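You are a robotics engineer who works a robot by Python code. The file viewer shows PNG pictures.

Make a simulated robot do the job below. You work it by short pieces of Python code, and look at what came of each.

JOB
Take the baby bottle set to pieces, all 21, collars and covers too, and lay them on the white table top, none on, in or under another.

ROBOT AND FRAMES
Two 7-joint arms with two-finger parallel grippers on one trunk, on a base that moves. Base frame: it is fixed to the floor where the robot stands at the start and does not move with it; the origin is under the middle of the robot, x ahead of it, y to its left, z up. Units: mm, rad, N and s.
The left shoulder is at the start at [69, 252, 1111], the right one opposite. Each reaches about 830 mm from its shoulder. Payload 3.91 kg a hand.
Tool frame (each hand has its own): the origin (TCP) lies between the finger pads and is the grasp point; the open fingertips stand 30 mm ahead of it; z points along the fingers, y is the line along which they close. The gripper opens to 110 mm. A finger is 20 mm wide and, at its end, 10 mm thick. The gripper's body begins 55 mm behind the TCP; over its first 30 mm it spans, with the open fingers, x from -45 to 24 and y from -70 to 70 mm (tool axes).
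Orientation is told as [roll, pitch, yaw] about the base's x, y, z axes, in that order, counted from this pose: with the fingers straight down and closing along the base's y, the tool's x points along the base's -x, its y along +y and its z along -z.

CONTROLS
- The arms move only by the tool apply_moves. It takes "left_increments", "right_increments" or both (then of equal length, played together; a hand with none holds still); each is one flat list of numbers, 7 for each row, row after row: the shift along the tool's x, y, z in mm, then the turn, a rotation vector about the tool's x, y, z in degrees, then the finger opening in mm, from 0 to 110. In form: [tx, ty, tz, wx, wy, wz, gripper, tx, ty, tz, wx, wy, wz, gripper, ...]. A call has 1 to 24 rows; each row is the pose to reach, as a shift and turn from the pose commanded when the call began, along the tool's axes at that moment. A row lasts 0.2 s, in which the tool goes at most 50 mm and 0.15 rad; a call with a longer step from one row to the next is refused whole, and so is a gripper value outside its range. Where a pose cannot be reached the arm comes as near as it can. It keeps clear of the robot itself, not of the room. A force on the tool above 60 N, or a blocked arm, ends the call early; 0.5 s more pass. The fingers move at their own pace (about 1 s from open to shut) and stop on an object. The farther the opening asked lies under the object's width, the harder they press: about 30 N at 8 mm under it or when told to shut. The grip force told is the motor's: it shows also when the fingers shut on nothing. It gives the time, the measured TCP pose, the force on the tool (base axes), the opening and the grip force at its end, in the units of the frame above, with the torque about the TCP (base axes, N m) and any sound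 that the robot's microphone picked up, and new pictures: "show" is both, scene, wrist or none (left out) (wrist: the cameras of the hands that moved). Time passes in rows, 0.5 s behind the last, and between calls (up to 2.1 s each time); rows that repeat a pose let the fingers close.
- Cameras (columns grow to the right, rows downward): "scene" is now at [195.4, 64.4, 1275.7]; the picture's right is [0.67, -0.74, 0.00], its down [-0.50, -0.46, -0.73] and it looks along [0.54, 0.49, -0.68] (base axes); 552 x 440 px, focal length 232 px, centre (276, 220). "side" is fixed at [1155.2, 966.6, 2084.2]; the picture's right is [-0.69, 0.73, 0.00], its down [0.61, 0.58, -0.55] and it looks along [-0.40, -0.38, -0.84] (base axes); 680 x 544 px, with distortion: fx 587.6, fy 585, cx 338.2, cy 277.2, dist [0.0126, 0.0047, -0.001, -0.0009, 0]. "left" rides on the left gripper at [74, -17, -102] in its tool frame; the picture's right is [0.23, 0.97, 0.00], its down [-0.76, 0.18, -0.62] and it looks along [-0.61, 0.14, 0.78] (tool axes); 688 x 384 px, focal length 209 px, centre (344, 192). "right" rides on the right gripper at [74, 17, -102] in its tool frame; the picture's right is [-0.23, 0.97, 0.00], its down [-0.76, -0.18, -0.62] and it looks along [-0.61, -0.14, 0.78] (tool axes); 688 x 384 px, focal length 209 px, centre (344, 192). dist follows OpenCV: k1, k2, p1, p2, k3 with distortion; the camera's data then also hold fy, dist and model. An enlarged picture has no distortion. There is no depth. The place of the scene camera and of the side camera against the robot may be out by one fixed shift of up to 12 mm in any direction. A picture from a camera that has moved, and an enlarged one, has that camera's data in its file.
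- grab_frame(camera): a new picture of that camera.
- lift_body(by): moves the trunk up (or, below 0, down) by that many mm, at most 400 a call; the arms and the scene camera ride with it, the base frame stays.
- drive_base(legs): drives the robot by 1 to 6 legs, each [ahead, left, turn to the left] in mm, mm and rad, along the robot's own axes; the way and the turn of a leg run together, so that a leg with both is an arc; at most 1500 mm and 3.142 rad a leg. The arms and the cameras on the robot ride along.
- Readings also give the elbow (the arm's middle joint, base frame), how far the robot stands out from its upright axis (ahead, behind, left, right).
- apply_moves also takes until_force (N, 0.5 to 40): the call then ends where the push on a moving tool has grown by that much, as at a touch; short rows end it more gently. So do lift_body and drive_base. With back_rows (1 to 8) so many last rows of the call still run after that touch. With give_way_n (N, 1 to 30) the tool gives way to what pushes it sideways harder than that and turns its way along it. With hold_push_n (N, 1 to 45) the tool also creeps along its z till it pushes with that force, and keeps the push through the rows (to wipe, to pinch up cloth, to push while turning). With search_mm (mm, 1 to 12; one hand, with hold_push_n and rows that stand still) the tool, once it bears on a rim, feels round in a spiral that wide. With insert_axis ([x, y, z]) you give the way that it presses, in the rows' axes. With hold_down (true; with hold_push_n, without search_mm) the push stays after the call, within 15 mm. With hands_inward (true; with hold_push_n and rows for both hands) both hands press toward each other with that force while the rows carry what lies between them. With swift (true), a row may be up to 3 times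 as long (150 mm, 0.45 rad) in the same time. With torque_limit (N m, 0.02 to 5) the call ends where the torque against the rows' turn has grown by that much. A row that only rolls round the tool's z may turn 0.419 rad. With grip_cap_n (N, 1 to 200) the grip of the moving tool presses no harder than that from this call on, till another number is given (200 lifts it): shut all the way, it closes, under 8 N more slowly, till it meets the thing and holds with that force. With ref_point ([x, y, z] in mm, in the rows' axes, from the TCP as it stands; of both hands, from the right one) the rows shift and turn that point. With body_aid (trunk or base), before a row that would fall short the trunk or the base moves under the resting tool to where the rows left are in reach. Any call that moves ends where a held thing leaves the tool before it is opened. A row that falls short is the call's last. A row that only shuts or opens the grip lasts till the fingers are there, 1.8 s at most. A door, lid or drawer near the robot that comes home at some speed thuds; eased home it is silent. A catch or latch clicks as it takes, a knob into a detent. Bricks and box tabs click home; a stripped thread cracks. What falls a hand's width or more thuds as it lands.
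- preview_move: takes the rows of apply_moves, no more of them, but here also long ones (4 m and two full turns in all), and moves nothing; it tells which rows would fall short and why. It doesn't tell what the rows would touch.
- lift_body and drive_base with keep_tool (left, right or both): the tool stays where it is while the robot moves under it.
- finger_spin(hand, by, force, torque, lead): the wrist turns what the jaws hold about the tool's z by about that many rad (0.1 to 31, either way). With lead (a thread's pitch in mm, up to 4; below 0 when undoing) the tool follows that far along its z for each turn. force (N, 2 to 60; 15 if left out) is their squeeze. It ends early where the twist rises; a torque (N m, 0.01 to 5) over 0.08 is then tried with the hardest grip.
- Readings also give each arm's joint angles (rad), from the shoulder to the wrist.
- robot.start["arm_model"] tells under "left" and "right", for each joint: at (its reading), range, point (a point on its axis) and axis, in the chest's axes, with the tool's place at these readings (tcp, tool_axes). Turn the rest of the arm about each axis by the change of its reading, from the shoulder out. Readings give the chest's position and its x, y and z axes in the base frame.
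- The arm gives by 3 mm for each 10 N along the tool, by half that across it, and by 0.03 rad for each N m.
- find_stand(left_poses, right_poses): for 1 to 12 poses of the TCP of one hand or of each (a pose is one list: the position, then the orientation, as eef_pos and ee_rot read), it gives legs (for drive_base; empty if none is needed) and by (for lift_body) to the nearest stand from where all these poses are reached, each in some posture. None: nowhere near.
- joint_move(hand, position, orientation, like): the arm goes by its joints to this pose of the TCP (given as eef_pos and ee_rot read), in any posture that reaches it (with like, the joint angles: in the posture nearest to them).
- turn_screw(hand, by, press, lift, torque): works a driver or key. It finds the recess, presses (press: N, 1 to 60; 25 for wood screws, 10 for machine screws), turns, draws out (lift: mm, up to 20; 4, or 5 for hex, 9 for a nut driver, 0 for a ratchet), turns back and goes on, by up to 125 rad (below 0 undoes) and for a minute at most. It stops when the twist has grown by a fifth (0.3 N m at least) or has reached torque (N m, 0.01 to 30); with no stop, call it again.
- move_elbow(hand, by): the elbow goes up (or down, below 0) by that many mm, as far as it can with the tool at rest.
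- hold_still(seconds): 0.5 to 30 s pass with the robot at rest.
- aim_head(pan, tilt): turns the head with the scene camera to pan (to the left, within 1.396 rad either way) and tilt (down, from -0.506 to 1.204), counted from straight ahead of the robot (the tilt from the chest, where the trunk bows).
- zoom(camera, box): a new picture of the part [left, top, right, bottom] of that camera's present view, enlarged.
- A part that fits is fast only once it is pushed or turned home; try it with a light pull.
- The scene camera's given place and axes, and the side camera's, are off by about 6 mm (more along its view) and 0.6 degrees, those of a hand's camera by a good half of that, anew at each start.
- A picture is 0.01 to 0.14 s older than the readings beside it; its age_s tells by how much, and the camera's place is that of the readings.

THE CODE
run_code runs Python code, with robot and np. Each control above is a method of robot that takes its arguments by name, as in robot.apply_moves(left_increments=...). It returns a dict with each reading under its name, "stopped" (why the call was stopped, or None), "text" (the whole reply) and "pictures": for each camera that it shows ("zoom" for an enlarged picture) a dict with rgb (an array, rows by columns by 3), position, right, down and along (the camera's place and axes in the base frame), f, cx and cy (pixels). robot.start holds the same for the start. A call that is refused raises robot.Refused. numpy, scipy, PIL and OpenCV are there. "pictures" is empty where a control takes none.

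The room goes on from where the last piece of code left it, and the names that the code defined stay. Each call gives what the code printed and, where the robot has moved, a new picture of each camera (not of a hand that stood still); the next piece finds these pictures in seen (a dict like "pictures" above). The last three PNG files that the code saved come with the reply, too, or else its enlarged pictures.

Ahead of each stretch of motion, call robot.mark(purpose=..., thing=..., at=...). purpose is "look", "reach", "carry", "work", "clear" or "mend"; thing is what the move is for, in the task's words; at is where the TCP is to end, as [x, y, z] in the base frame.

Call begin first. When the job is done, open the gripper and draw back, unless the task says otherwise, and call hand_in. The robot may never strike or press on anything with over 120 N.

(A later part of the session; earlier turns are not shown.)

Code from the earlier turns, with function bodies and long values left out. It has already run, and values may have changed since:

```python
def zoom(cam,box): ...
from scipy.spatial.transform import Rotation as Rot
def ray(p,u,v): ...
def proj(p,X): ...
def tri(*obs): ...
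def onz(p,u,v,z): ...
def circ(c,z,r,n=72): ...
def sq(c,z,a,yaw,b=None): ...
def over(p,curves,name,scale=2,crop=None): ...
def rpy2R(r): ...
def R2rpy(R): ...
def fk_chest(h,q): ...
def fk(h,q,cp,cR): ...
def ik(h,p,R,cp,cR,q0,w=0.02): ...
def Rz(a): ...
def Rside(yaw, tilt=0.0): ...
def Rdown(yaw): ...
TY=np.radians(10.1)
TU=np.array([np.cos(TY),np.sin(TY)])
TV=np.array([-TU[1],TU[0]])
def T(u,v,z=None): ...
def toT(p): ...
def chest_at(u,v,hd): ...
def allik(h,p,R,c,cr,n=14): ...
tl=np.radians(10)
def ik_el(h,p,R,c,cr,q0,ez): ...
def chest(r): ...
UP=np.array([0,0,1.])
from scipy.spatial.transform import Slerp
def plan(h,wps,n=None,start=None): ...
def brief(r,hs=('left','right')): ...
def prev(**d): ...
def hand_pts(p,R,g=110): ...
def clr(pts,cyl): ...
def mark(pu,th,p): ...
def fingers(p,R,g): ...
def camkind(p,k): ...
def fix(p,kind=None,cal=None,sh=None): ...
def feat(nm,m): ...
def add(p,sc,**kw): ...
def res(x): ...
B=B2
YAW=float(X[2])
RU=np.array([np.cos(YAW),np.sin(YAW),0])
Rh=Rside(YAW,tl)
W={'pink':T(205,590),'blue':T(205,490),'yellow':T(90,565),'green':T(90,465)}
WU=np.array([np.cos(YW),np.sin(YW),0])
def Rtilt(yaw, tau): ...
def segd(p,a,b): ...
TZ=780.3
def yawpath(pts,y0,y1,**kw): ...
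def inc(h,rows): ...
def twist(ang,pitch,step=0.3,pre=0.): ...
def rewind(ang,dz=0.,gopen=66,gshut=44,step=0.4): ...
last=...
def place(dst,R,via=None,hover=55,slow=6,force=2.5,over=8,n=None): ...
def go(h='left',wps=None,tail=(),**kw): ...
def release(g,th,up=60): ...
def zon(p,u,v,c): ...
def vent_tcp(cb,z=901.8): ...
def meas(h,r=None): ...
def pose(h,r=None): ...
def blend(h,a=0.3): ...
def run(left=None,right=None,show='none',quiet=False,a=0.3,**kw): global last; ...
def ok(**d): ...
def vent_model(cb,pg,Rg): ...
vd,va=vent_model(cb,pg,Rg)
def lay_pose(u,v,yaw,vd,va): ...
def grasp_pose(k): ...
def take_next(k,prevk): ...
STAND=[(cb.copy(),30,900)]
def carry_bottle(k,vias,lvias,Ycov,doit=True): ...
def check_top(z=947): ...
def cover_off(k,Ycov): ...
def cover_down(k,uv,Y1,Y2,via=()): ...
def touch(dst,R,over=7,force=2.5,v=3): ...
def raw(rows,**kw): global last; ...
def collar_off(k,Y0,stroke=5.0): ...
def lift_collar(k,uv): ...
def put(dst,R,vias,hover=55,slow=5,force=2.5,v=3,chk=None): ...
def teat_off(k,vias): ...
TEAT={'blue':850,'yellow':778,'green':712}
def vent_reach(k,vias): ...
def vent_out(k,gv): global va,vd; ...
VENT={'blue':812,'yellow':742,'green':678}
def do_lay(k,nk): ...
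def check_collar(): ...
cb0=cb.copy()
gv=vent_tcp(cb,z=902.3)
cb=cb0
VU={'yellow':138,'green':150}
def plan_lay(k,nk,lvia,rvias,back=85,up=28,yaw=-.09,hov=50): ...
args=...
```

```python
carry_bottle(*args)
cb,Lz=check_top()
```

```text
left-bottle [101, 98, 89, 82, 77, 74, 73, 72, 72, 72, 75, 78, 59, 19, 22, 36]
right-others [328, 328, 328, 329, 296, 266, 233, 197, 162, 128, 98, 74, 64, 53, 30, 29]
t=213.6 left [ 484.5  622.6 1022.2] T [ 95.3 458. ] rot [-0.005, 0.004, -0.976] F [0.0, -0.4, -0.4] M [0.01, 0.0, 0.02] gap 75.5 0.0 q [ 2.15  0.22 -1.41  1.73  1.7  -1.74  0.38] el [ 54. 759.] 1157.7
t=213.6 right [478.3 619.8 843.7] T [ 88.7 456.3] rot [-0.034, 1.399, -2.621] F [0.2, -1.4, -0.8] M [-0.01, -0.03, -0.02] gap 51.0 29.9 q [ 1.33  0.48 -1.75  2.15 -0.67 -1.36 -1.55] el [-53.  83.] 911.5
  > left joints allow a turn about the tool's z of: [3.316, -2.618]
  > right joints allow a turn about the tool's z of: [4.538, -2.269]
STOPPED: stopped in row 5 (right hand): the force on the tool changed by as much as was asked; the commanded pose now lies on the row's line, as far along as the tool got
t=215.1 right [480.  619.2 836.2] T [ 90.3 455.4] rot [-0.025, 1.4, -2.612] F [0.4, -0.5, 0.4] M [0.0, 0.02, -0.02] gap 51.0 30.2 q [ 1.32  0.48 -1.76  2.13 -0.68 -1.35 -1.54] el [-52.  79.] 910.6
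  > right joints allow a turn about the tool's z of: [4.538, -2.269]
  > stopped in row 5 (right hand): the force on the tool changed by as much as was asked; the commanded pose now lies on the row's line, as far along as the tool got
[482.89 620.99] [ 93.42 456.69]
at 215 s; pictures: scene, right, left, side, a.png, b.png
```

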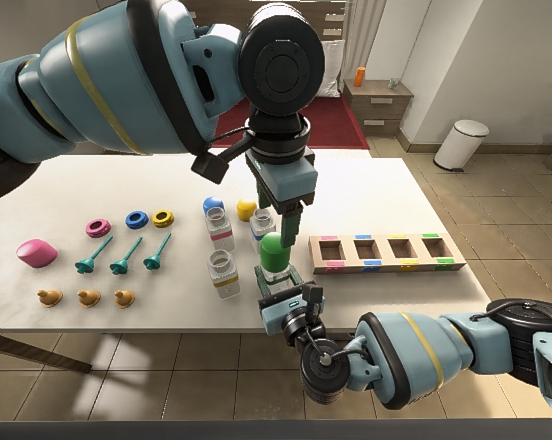

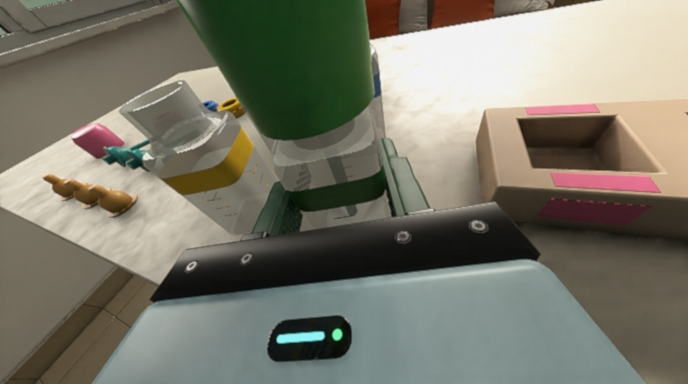

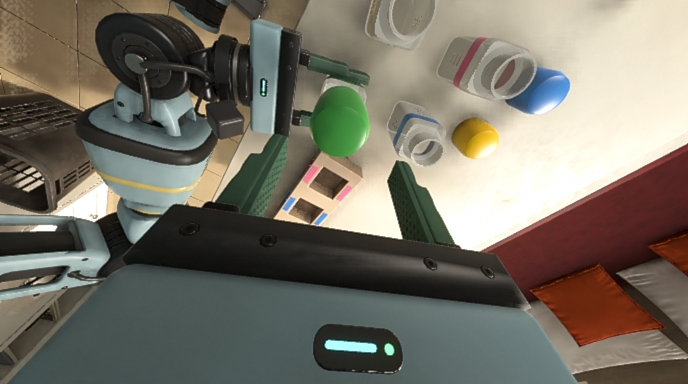

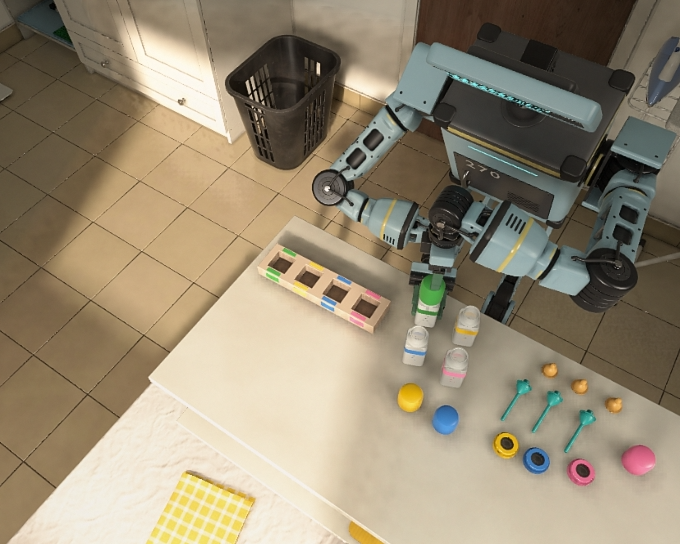

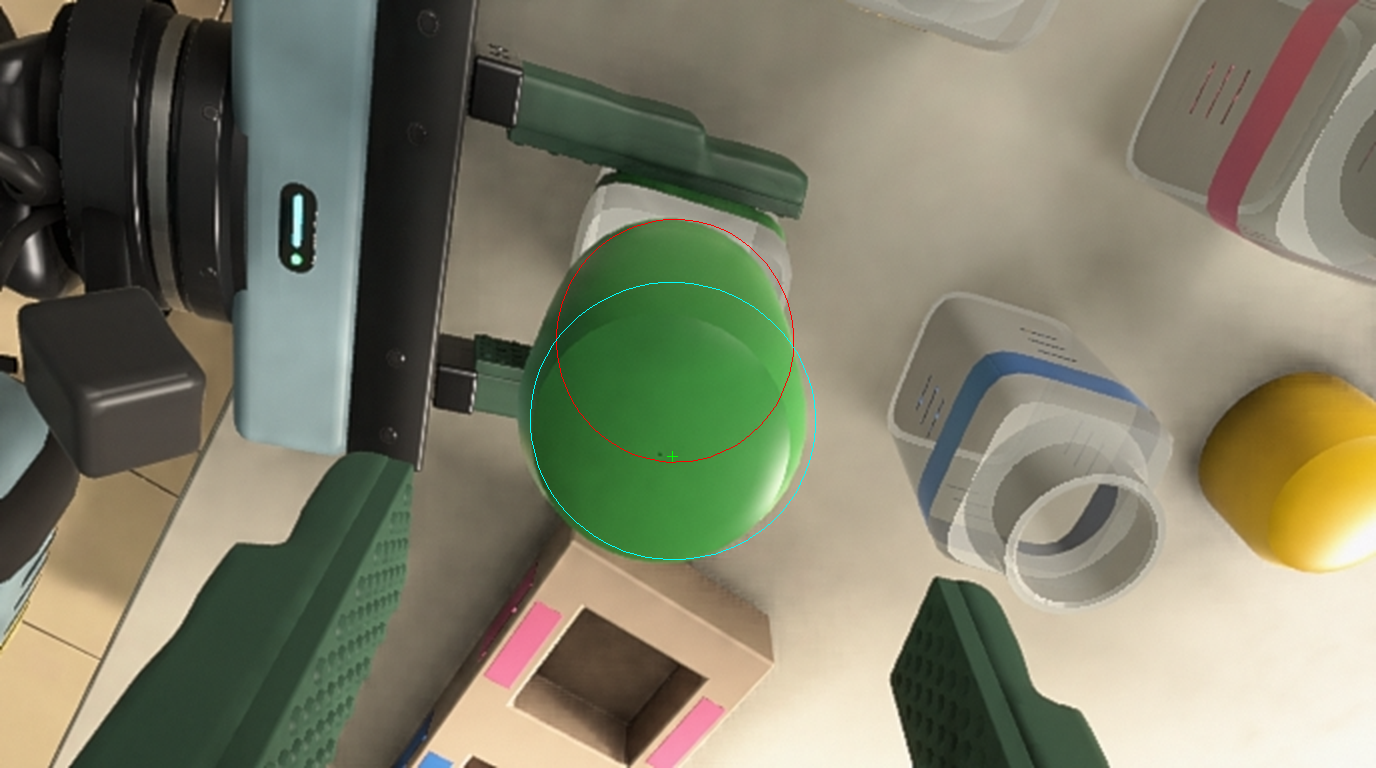

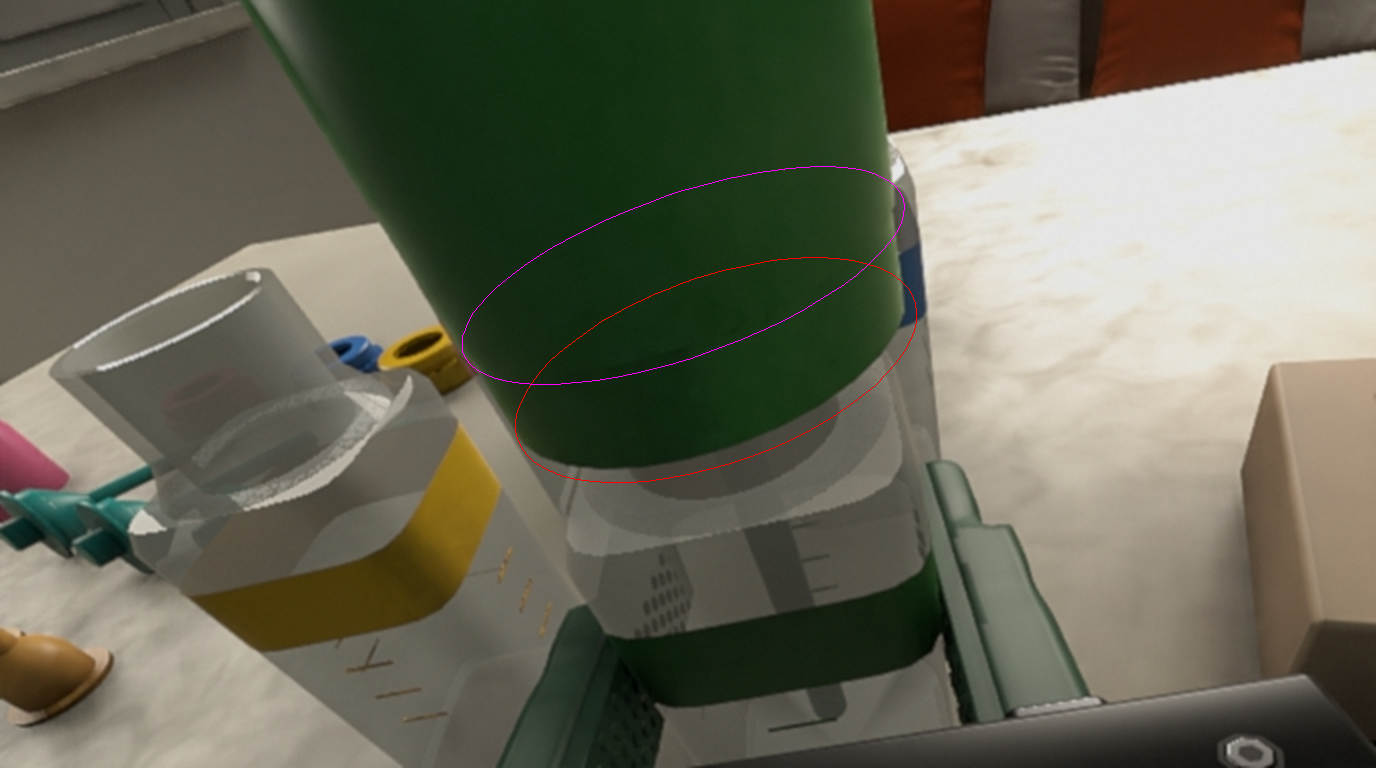

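```python
cb=cb+np.array([.2,.6])
cover_off('green',TY-1.15)
assert 'pop' in last['text'] and not last['stopped']
p,R=pose('left');dst=T(243,1012,TZ+33);Y2=TY-2.45
mark('carry','green cover',dst)
put(dst,Rdown(Y2),[dict(p=p+UP*50,R=Rdown(TY-1.25),r=14,v=30),dict(p=T(155,700,990),R=Rdown(TY-1.75),r=80)],hover=85,chk=(27.5,34,[(cb,7,942),(T(160,1015),27.5,830),(T(251,925),27.5,801)]))
```

```text
t=217.1 left [483.4 621.2 933.4] T [ 94.  456.8] rot [-0.005, 0.002, -0.976] F [-0.1, 0.4, -0.4] M [0.0, 0.03, -0.04] gap 55.2 29.8 q [ 2.01  0.24 -1.51  1.77  1.54 -1.63  0.39] el [ 55. 763.] 1103.2
  > left joints allow a turn about the tool's z of: [3.316, -2.618]
t=218.3 left [483.9 622.4 953.5] T [ 94.7 457.9] rot [-0.005, 0.002, -0.976] F [-0.6, -0.5, -0.2] M [0.0, 0.01, 0.0] gap 55.2 30.4 q [ 2.05  0.23 -1.49  1.77  1.58 -1.65  0.39] el [ 53. 761.] 1121.1
  > left joints allow a turn about the tool's z of: [3.316, -2.618]
  > heard: pop
t=218.3 right [480.  619.2 836.1] T [ 90.3 455.4] rot [-0.023, 1.399, -2.609] F [0.1, 0.0, 0.9] M [-0.01, 0.04, -0.01] gap 51.0 30.1 q [ 1.32  0.48 -1.76  2.13 -0.68 -1.35 -1.54] el [-51.  83.] 910.5
  > left joints allow a turn about the tool's z of: [3.316, -2.618]
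  > heard: pop
clear [21, 25, 37, 63, 61, 64, 77, 101, 132, 144, 116, 98, 75, 54, 37, 28, 28, 28]
touch 0.9 [ 242.64 1012.64] [1.3, -0.2, 0.2] 55.2
at 224 s; pictures: scene, left, side
```

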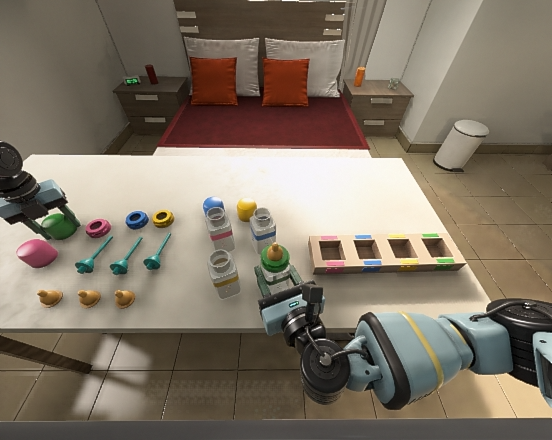

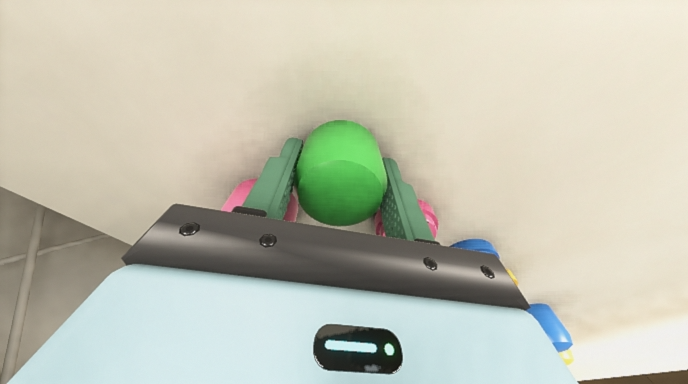

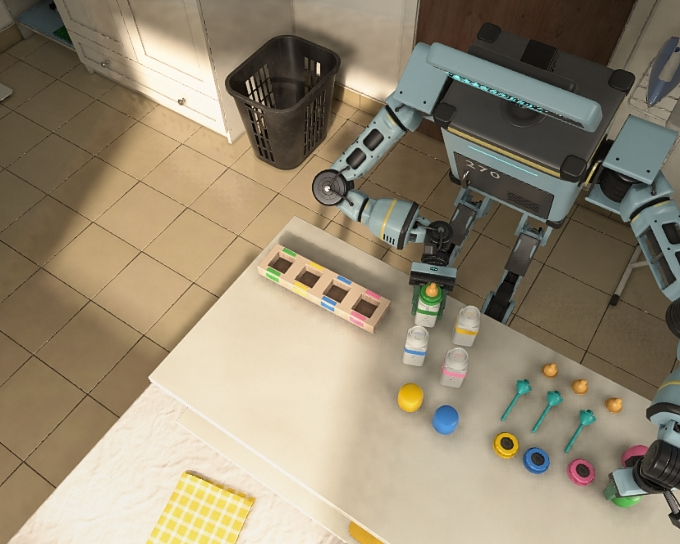

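```python
YQ=TY+1.25;RQ=Rdown(YQ);Rv=Rtilt(YQ,-np.radians(40));Y0=YQ-5.0
p=release(70,'green cover');gcol=np.r_[cb,916]
mark('reach','green collar',gcol)
go('left',[dict(p=p+UP*75,R=Rdown(Y2),r=30,v=36),dict(p=T(160,700,985),R=Rdown(TY-3.1),r=80),dict(p=gcol+UP*75,R=Rdown(Y0+.05),r=22),dict(p=gcol+UP*22,R=Rdown(Y0),g=70,v=25)])
check_collar()
```

```text
t=228.3 left [480.1 620.2 936. ] T [ 90.5 456.4] rot [-0.005, -0.002, 2.704] F [-1.0, -0.1, 0.2] M [0.01, -0.03, 0.01] gap 70.2 0.2 q [ 1.96  0.23 -1.46  1.78  1.5  -1.68 -2.21] el [ 57. 762.] 1093.9
  > left joints allow a turn about the tool's z of: [0.698, -5.236]
at 228 s; pictures: scene, left, side, a.png
```

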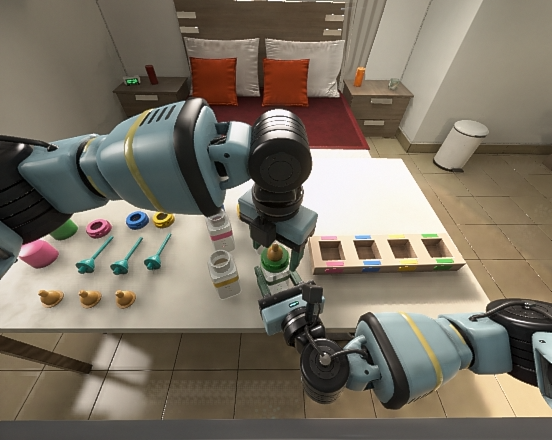

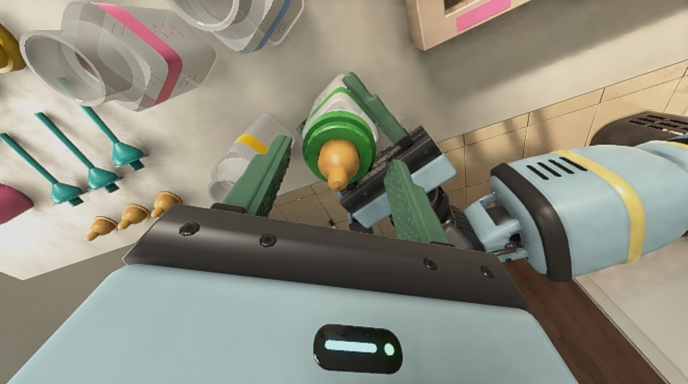

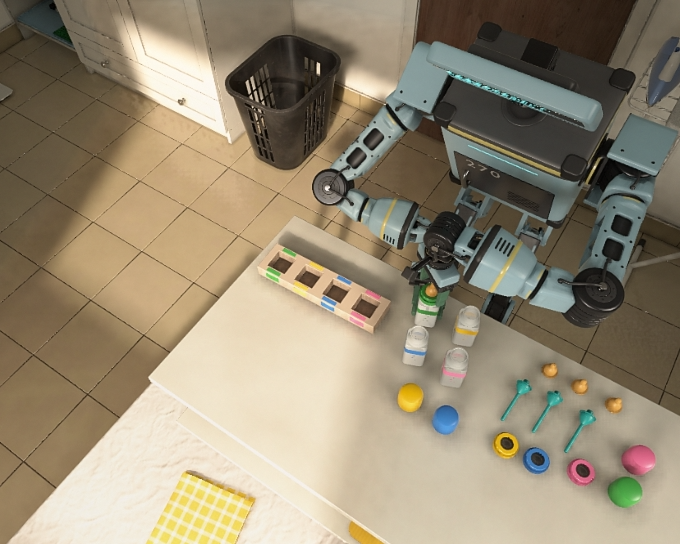

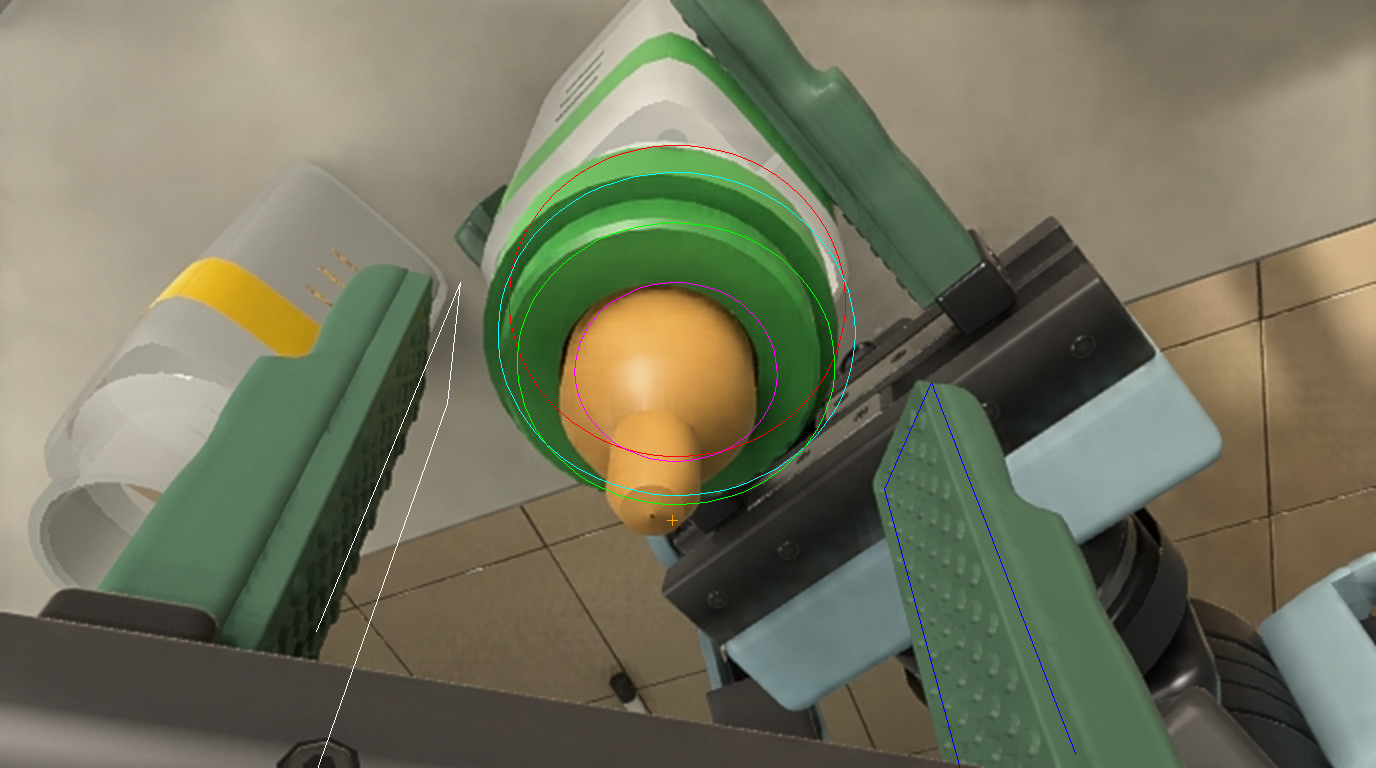

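```python
blend('left',0.7)
sdn=fix(seen['side'],'side');print('yellow vent tip',toT(onz(sdn,502,419,784)),'yellow collar',toT(onz(sdn,506,443,800)),'blue cover',toT(onz(sdn,445,418,825)))
t=robot.preview_move(left_increments=[0,0,20,0,0,0,70]+[x for i in range(1,16) for x in (0,0,20,0,0,-float(np.degrees(5.0*i/15)),70)])['text'];print(t)
assert 'every row' in t
collar_off('green',Y0)
dst=lift_collar('green',(300,698))
Zr=zoom('right',[170,0,450,230])
```

```text
yellow vent tip [235.97 730.91] yellow collar [288.34 760.57] blue cover [320.99 623.76]
every row is in reach
t=229.8 left [484.3 621.4 915.8] T [ 94.9 456.8] rot [0.004, 0.006, 2.717] F [0.3, -0.7, 0.2] M [-0.04, -0.03, -0.03] gap 53.9 28.7 q [ 1.93  0.24 -1.48  1.78  1.46 -1.65 -2.21] el [ 51. 762.] 1083.4
  > left joints allow a turn about the tool's z of: [0.698, -5.236]
233.2 [483.7, 621.0, 918.9] yaw 1.431 F [-3.4, 0.0, -0.7] [2.9, 1.3, -0.2] gap 53.9 q7 2.773 []
237.4 [484.8, 622.6, 918.9] yaw 2.708 F [-0.5, -2.1, 0.0] [0.2, 2.4, -0.6] gap 52.4 q7 -2.217 []
241.1 [484.2, 621.7, 922.5] yaw 1.435 F [-1.6, -3.4, -0.7] [1.7, 2.2, 1.1] gap 52.4 q7 2.786 []
t=242.7 left [484.  622.3 952.2] T [ 94.7 457.8] rot [-0.004, 0.0, 1.43] F [1.1, -0.6, 0.1] M [0.01, -0.01, -0.01] gap 52.4 25.7 q [ 1.92  0.22 -1.35  1.78  1.46 -1.79  2.79] el [ 56. 757.] 1078.8
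  > left joints allow a turn about the tool's z of: [5.76, -0.175]
at 243 s; pictures: scene, left, side, 281_zoom.png
```

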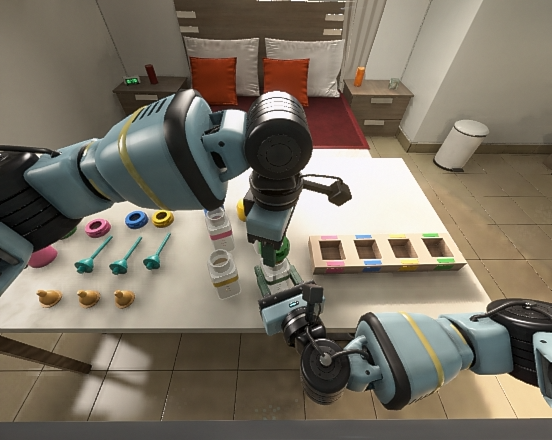

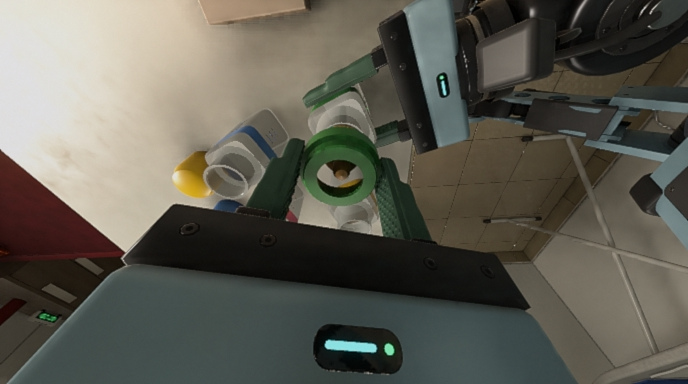

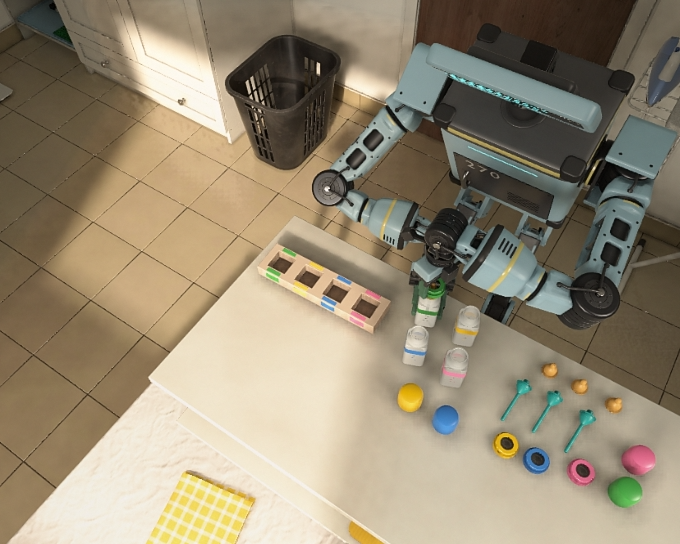

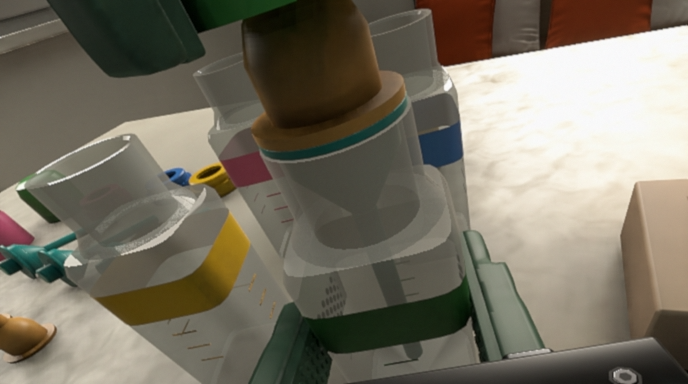

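```python
dst=T(300,696,TZ+30.3)
others=[(T(316,626),27.5,830),(T(286,762),27.5,801)]
put(dst,RQ,[dict(p=np.r_[cb,990],R=RQ,r=12,v=30),dict(p=T(265,660,968),r=50)],hover=75,chk=(27,31,[(cb,7,942)]+others))
p=release(66,'green collar');gt=np.r_[cb,935.5]
mark('reach','green teat',gt)
go('left',[dict(p=p+UP*75,R=RQ,r=25),dict(p=T(262,655,970),r=50,g=52),dict(p=gt+UP*55,r=25,g=46),dict(p=gt+UP*15,v=28,r=0),dict(p=gt,v=12)],tail=[(gt,RQ,46),(gt,RQ,23)],a=0.2)
assert 24<last['left_finger_gap']<29
p,R=pose('left');dst=T(60,TEAT['green'],TZ+(p[2]-901))
mark('carry','green teat',dst)
run(left=plan('left',[dict(p=p+UP*24,R=RQ,v=6)]),until_force=8);assert not last['stopped']
Zr=zoom('right',[170,0,450,230])
```

```text
clear [21, 14, 40, 49, 46, 42, 38, 47, 58, 26, 17, 12, 12]
touch 0.2 [300.29 697.04] [0.9, 0.7, -0.4] 52.4
t=250.9 left [483.1 622.  935.4] T [ 93.8 457.6] rot [0.004, -0.004, 1.426] F [0.1, -0.2, 0.6] M [0.01, -0.02, 0.01] gap 34.2 30.1 q [ 1.97  0.23 -1.45  1.77  1.5  -1.69  2.79] el [ 54. 759.] 1090.4
  > left joints allow a turn about the tool's z of: [5.76, -0.175]
Traceback (most recent call last):
  File "code70", line 8, in <module>
    assert 24<last['left_finger_gap']<29
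           ^^^^^^^^^^^^^^^^^^^^^^^^^^^^^
AssertionError
at 251 s; pictures: scene, left, side
```

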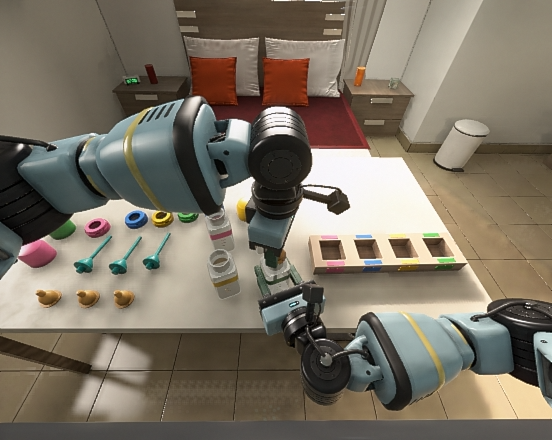

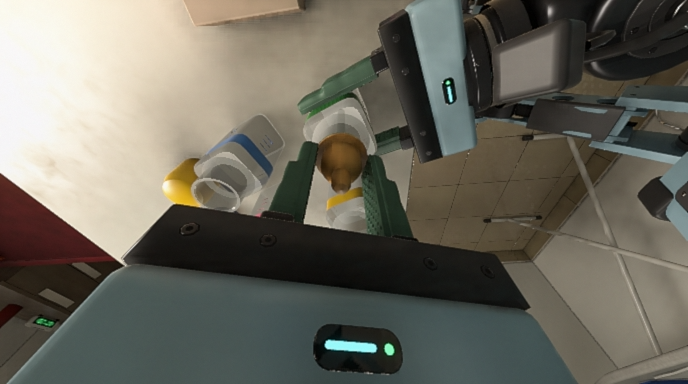

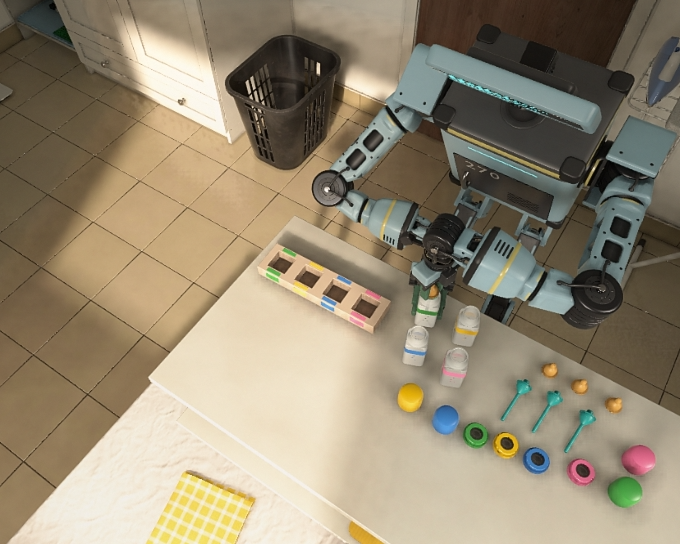

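```python
Za=zoom('right',[215,0,385,130]);Zb=zoom('left',[280,110,410,210])
```

```text
at 251 s; pictures: 290_zoom.png, 291_zoom.png
```

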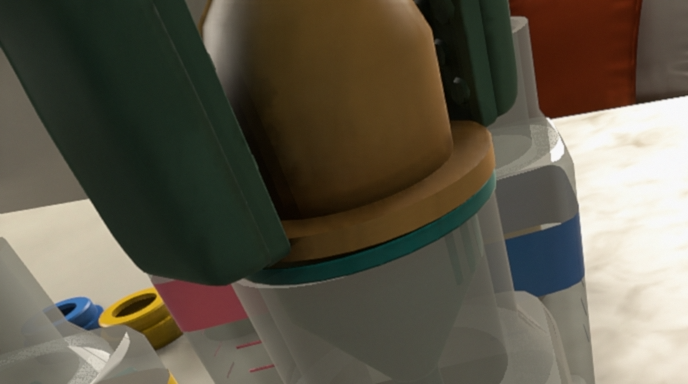

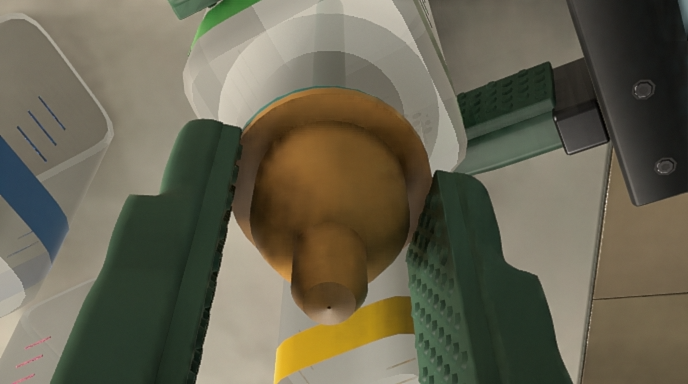

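```python
p,R=pose('left');g2=p+UP*2.5
mark('mend','green teat',g2)
run(left=[(p,RQ,42),(g2,RQ,42),(g2,RQ,42),(g2,RQ,23)],a=0.1)
assert 24<last['left_finger_gap']<29
p,R=pose('left');dst=T(60,TEAT['green'],TZ+(p[2]-901.5))
mark('carry','green teat',dst)
run(left=plan('left',[dict(p=p+UP*24,R=RQ,v=6)]),until_force=8);assert not last['stopped']
Zr=zoom('right',[170,0,450,230])
```

```text
t=252.3 left [482.9 620.7 936.7] T [ 93.4 456.4] rot [0.004, -0.004, 1.426] F [-1.2, 0.1, 0.1] M [0.01, -0.01, -0.02] gap 26.5 11.6 q [ 1.97  0.23 -1.44  1.77  1.51 -1.7   2.79] el [ 56. 763.] 1091.4
  > left joints allow a turn about the tool's z of: [5.76, -0.175]
t=253.7 left [483.8 621.  961.6] T [ 94.3 456.5] rot [0.004, -0.004, 1.426] F [0.7, -0.3, -0.4] M [-0.02, -0.02, 0.01] gap 26.5 11.8 q [ 2.    0.22 -1.41  1.77  1.55 -1.73  2.79] el [ 56. 760.] 1105.8
  > left joints allow a turn about the tool's z of: [5.76, -0.175]
at 254 s; pictures: scene, left, side, 294_zoom.png
```

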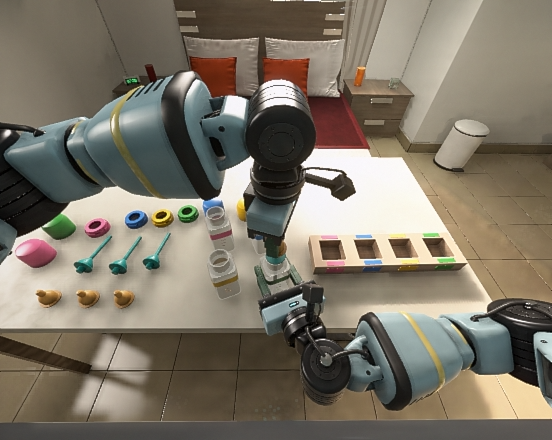

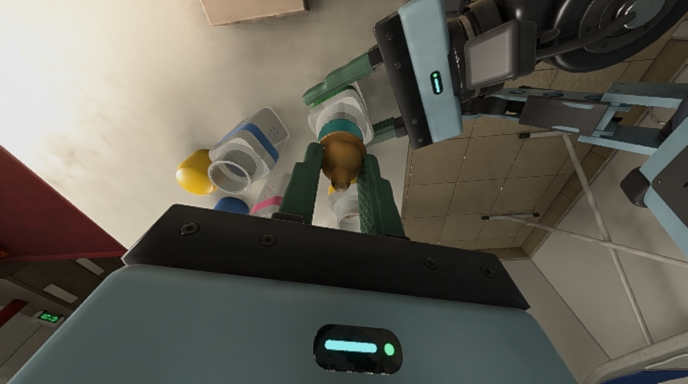

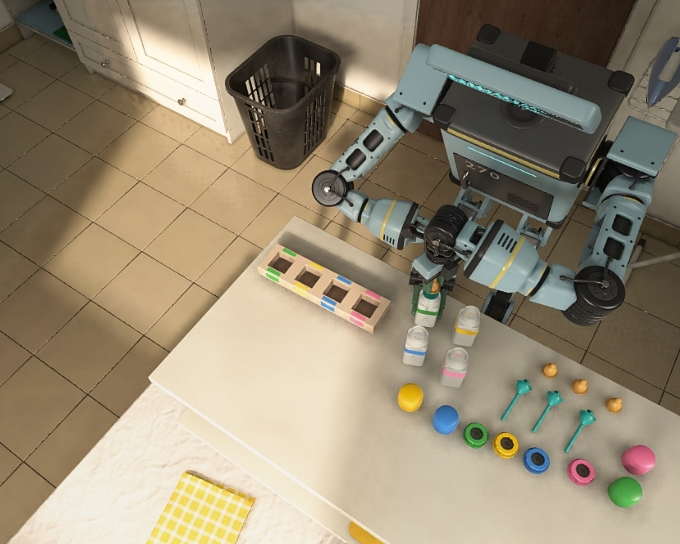

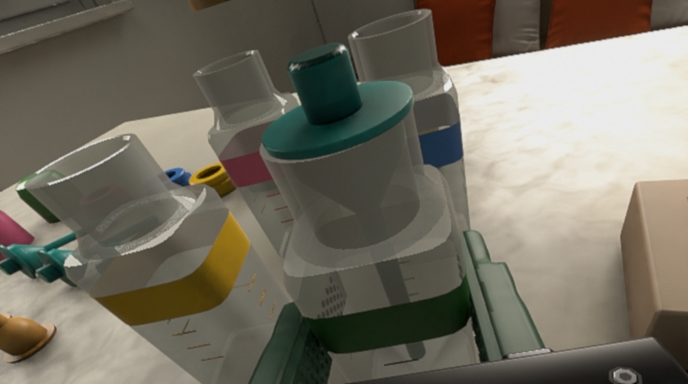

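```python
put(dst,RQ,[dict(p=T(88,540,968),r=30),dict(p=T(68,680,958),r=40)],hover=70,chk=(20,36,[(cb,7,914)]))
p=release(44,'green teat');gv=vent_tcp(cb,z=902.8)
mark('reach','green vent',gv)
rows=plan('left',[dict(p=p+UP*70,R=RQ,r=25),dict(p=T(68,665,968),R=Rtilt(YQ,-.3),r=40,g=34),dict(p=gv+UP*40,R=Rv,r=20,g=30),dict(p=gv+UP*12,v=16)])
cl=[int(clr(hand_pts(*r),STAND)) for r in rows];print(cl);assert min(cl)>12
ok(left=rows);run(left=rows)
RZ=camkind(zoom('right',[200,0,400,140]),'right');L5=camkind(zoom('left',[270,100,420,230]),'left')
p,R=meas('left');cv=[circ(cb,901,19.5),circ(cb,901,7),circ(cb,913,7)]+fingers(p,R,30)
over(fix(RZ),cv,'a.png');over(fix(L5),cv,'b.png');print(gv)
```

```text
clear [20, 30, 29, 28, 56, 80, 87, 65, 49, 45]
touch -1.7 [ 60.32 711.55] [-0.5, -0.1, -0.3] 26.5
[62, 88, 66, 51, 39, 37, 39, 62, 66, 57]
t=260.3 left [485.3 633.8 944.5] T [ 98.  468.9] rot [0.0, 0.698, 1.426] F [-0.9, 0.0, -0.5] M [0.02, -0.02, 0.0] gap 31.0 0.0 q [ 1.73  0.54 -1.25  1.85  1.76 -1.23  2.47] el [  9. 862.] 1029.0
  > left joints allow a turn about the tool's z of: [5.411, -0.524]
[484.76 633.09 932.21]
at 260 s; pictures: scene, left, side, a.png, b.png
```

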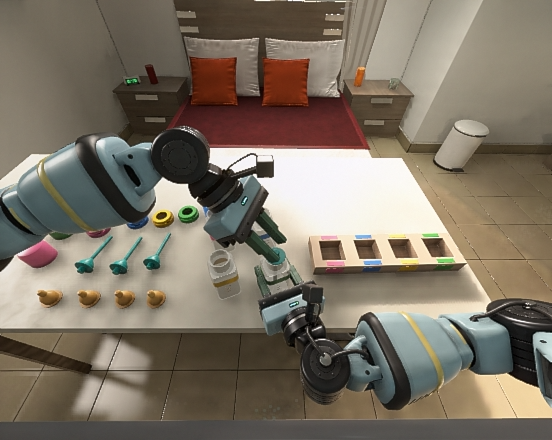

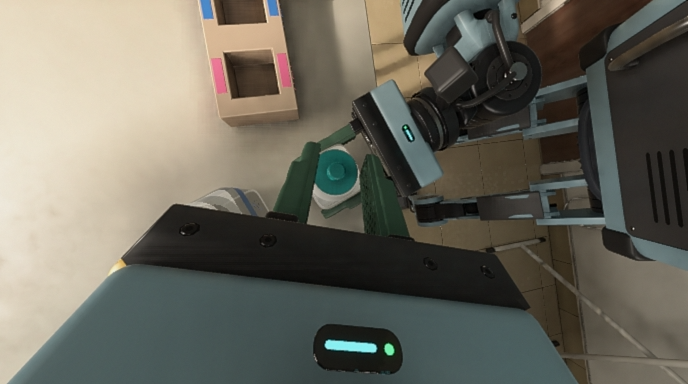

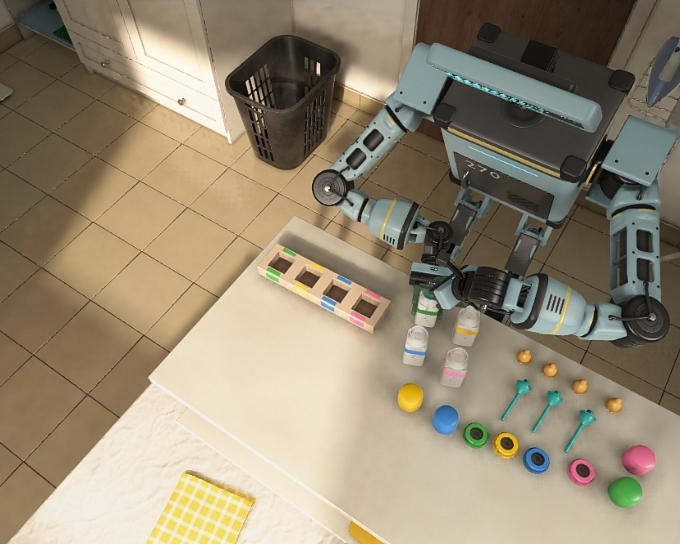

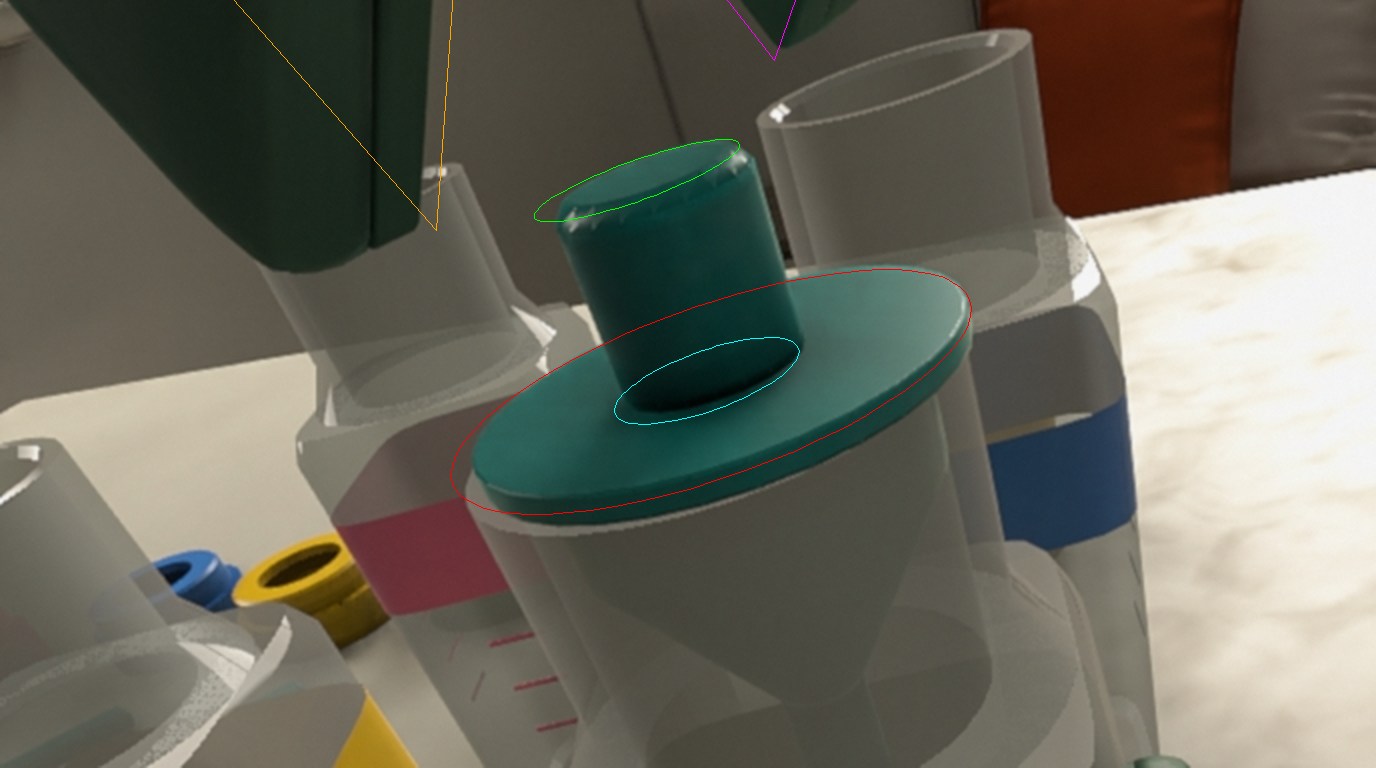

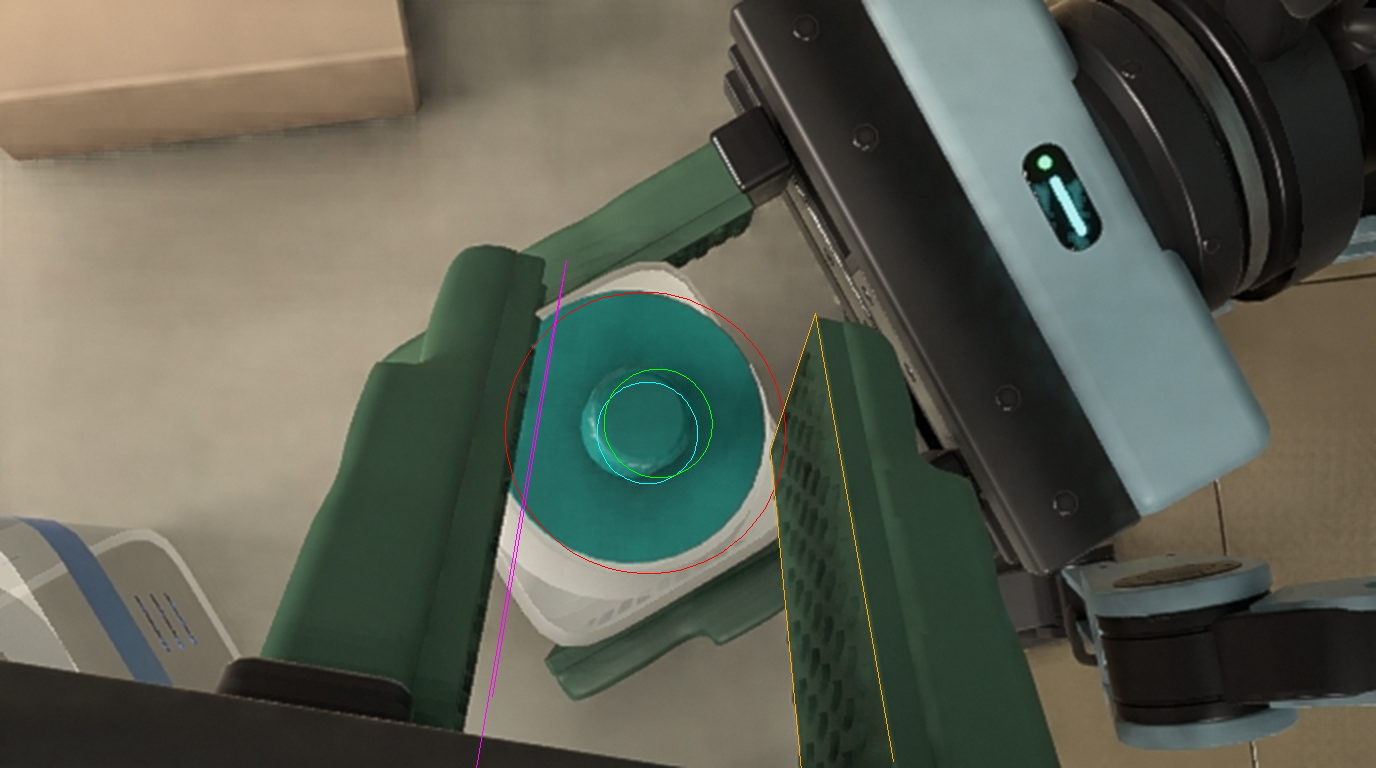

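```python
cb0=cb.copy();cb=cb+1.0*TU-1.0*TV;gv=vent_tcp(cb,z=903.0)
VENT['green']=684;VU['green']=146
vent_out('green',gv);cb=cb0
ll,rr,dst,Rlay=plan_lay('green',None,[(T(108,620,1048),.35),(T(118,688,975),.68)],[],back=115,up=8,hov=45)
```

```text
t=261.8 left [485.9 632.8 932.3] T [ 98.5 467.8] rot [-0.003, 0.698, 1.423] F [0.0, 0.8, -0.1] M [0.0, 0.01, 0.01] gap 12.6 21.5 q [ 1.71  0.54 -1.25  1.84  1.74 -1.22  2.45] el [ 11. 859.] 1023.2
  > left joints allow a turn about the tool's z of: [5.411, -0.524]
t=264.3 left [ 484.9  633.2 1060.4] T [ 97.5 468.4] rot [-0.003, 0.698, 1.423] F [0.6, 0.4, -0.2] M [-0.03, 0.01, -0.02] gap 12.6 21.1 q [ 1.92  0.5  -1.13  1.82  1.92 -1.37  2.58] el [ 30. 848.] 1091.1
  > left joints allow a turn about the tool's z of: [5.585, -1.047]
16 vent clear [23, 24, 27, 32, 34, 43, 54, 65, 71, 75, 75, 71, 66, 61, 61, 61] hand [125, 121, 117, 113, 110, 104, 97, 89, 83, 79, 72, 61, 39, 39, 29, 28]
tip z [922, 921, 921, 921, 917, 913, 907, 900, 892, 883, 870, 856, 842, 828, 801, 787]
8 right clear [5, 5, 5, 5, 10, 24, 43, 64]
hand-hand [125, 139, 154, 188, 201, 211, 225, 242, 243, 241, 219, 196, 178, 166, 161, 159]
at 264 s; pictures: scene, left, side, a.png
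```

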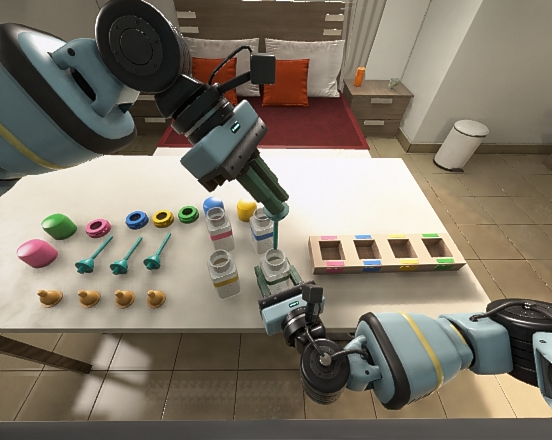

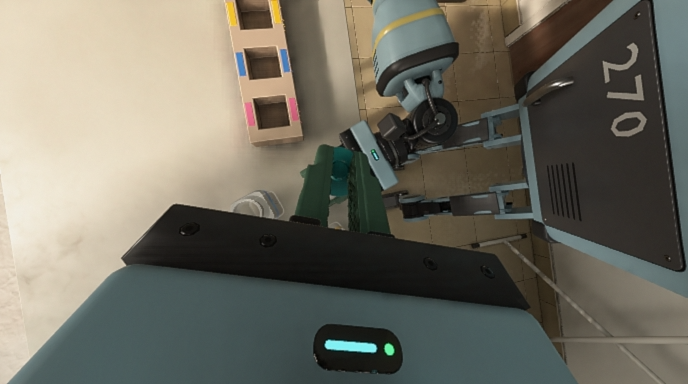

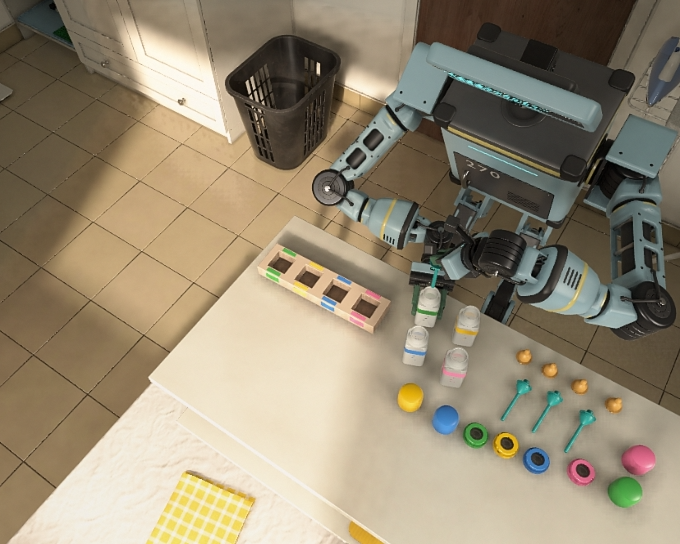

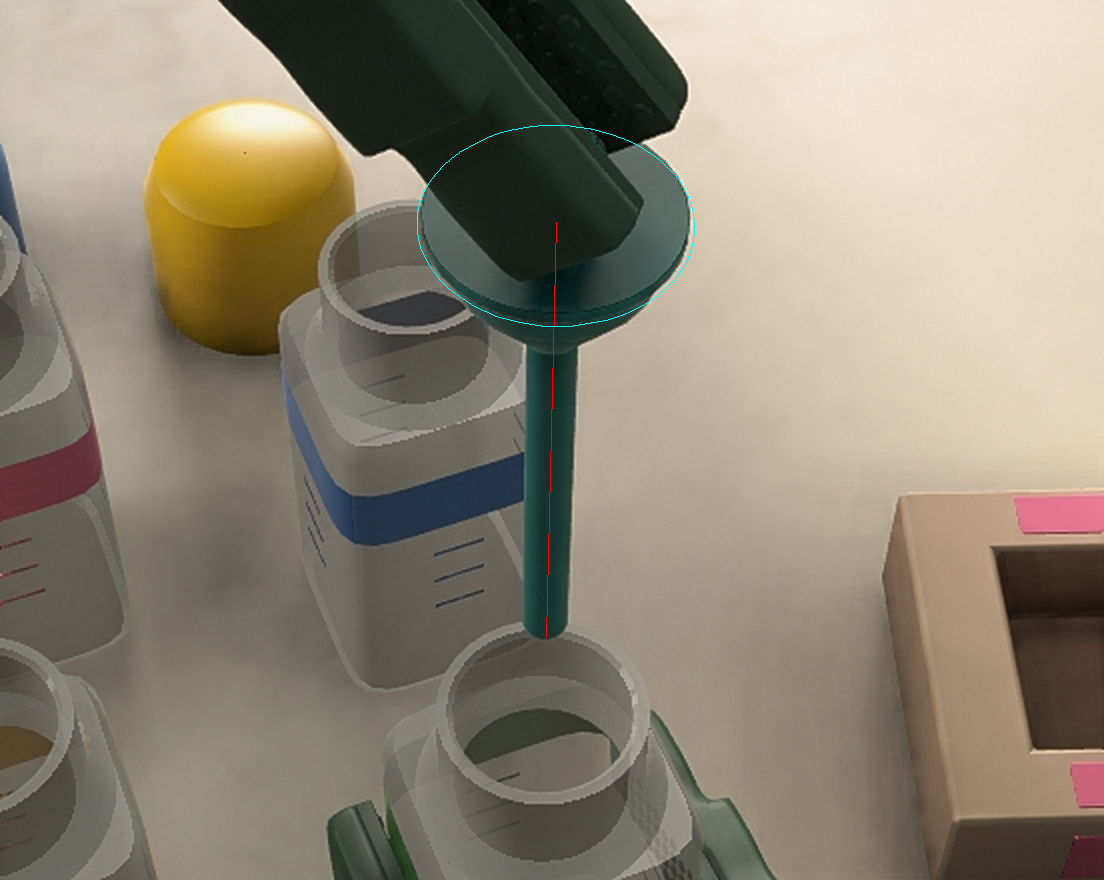

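```python
do_lay('green',None)
```

```text
t=268.0 left [466.8 849.7 821.1] T [117.7 684.7] rot [-0.004, -0.723, 0.09] F [1.1, -0.1, -0.8] M [0.01, 0.0, 0.01] gap 12.6 21.4 q [ 1.55  1.03 -1.6   2.33  0.34 -1.24  1.43] el [-102.  985.] 1023.8
t=268.0 right [382.7 559.5 844.7] T [-16.  413.7] rot [-0.022, 1.4, -2.61] F [0.3, 0.2, 0.1] M [-0.05, 0.02, 0.02] gap 72.3 0.1 q [ 1.18  0.59 -1.92  2.4  -0.93 -1.55 -1.62] el [-99.  48.] 887.2
  > left joints allow a turn about the tool's z of: [5.061, -3.142]
  > right joints allow a turn about the tool's z of: [5.236, -1.745]
touch -0.6 [115.37 687.01] [0.2, 0.0, 0.6] 12.6
at 269 s; pictures: scene, right, left, side, 316_zoom.png
```

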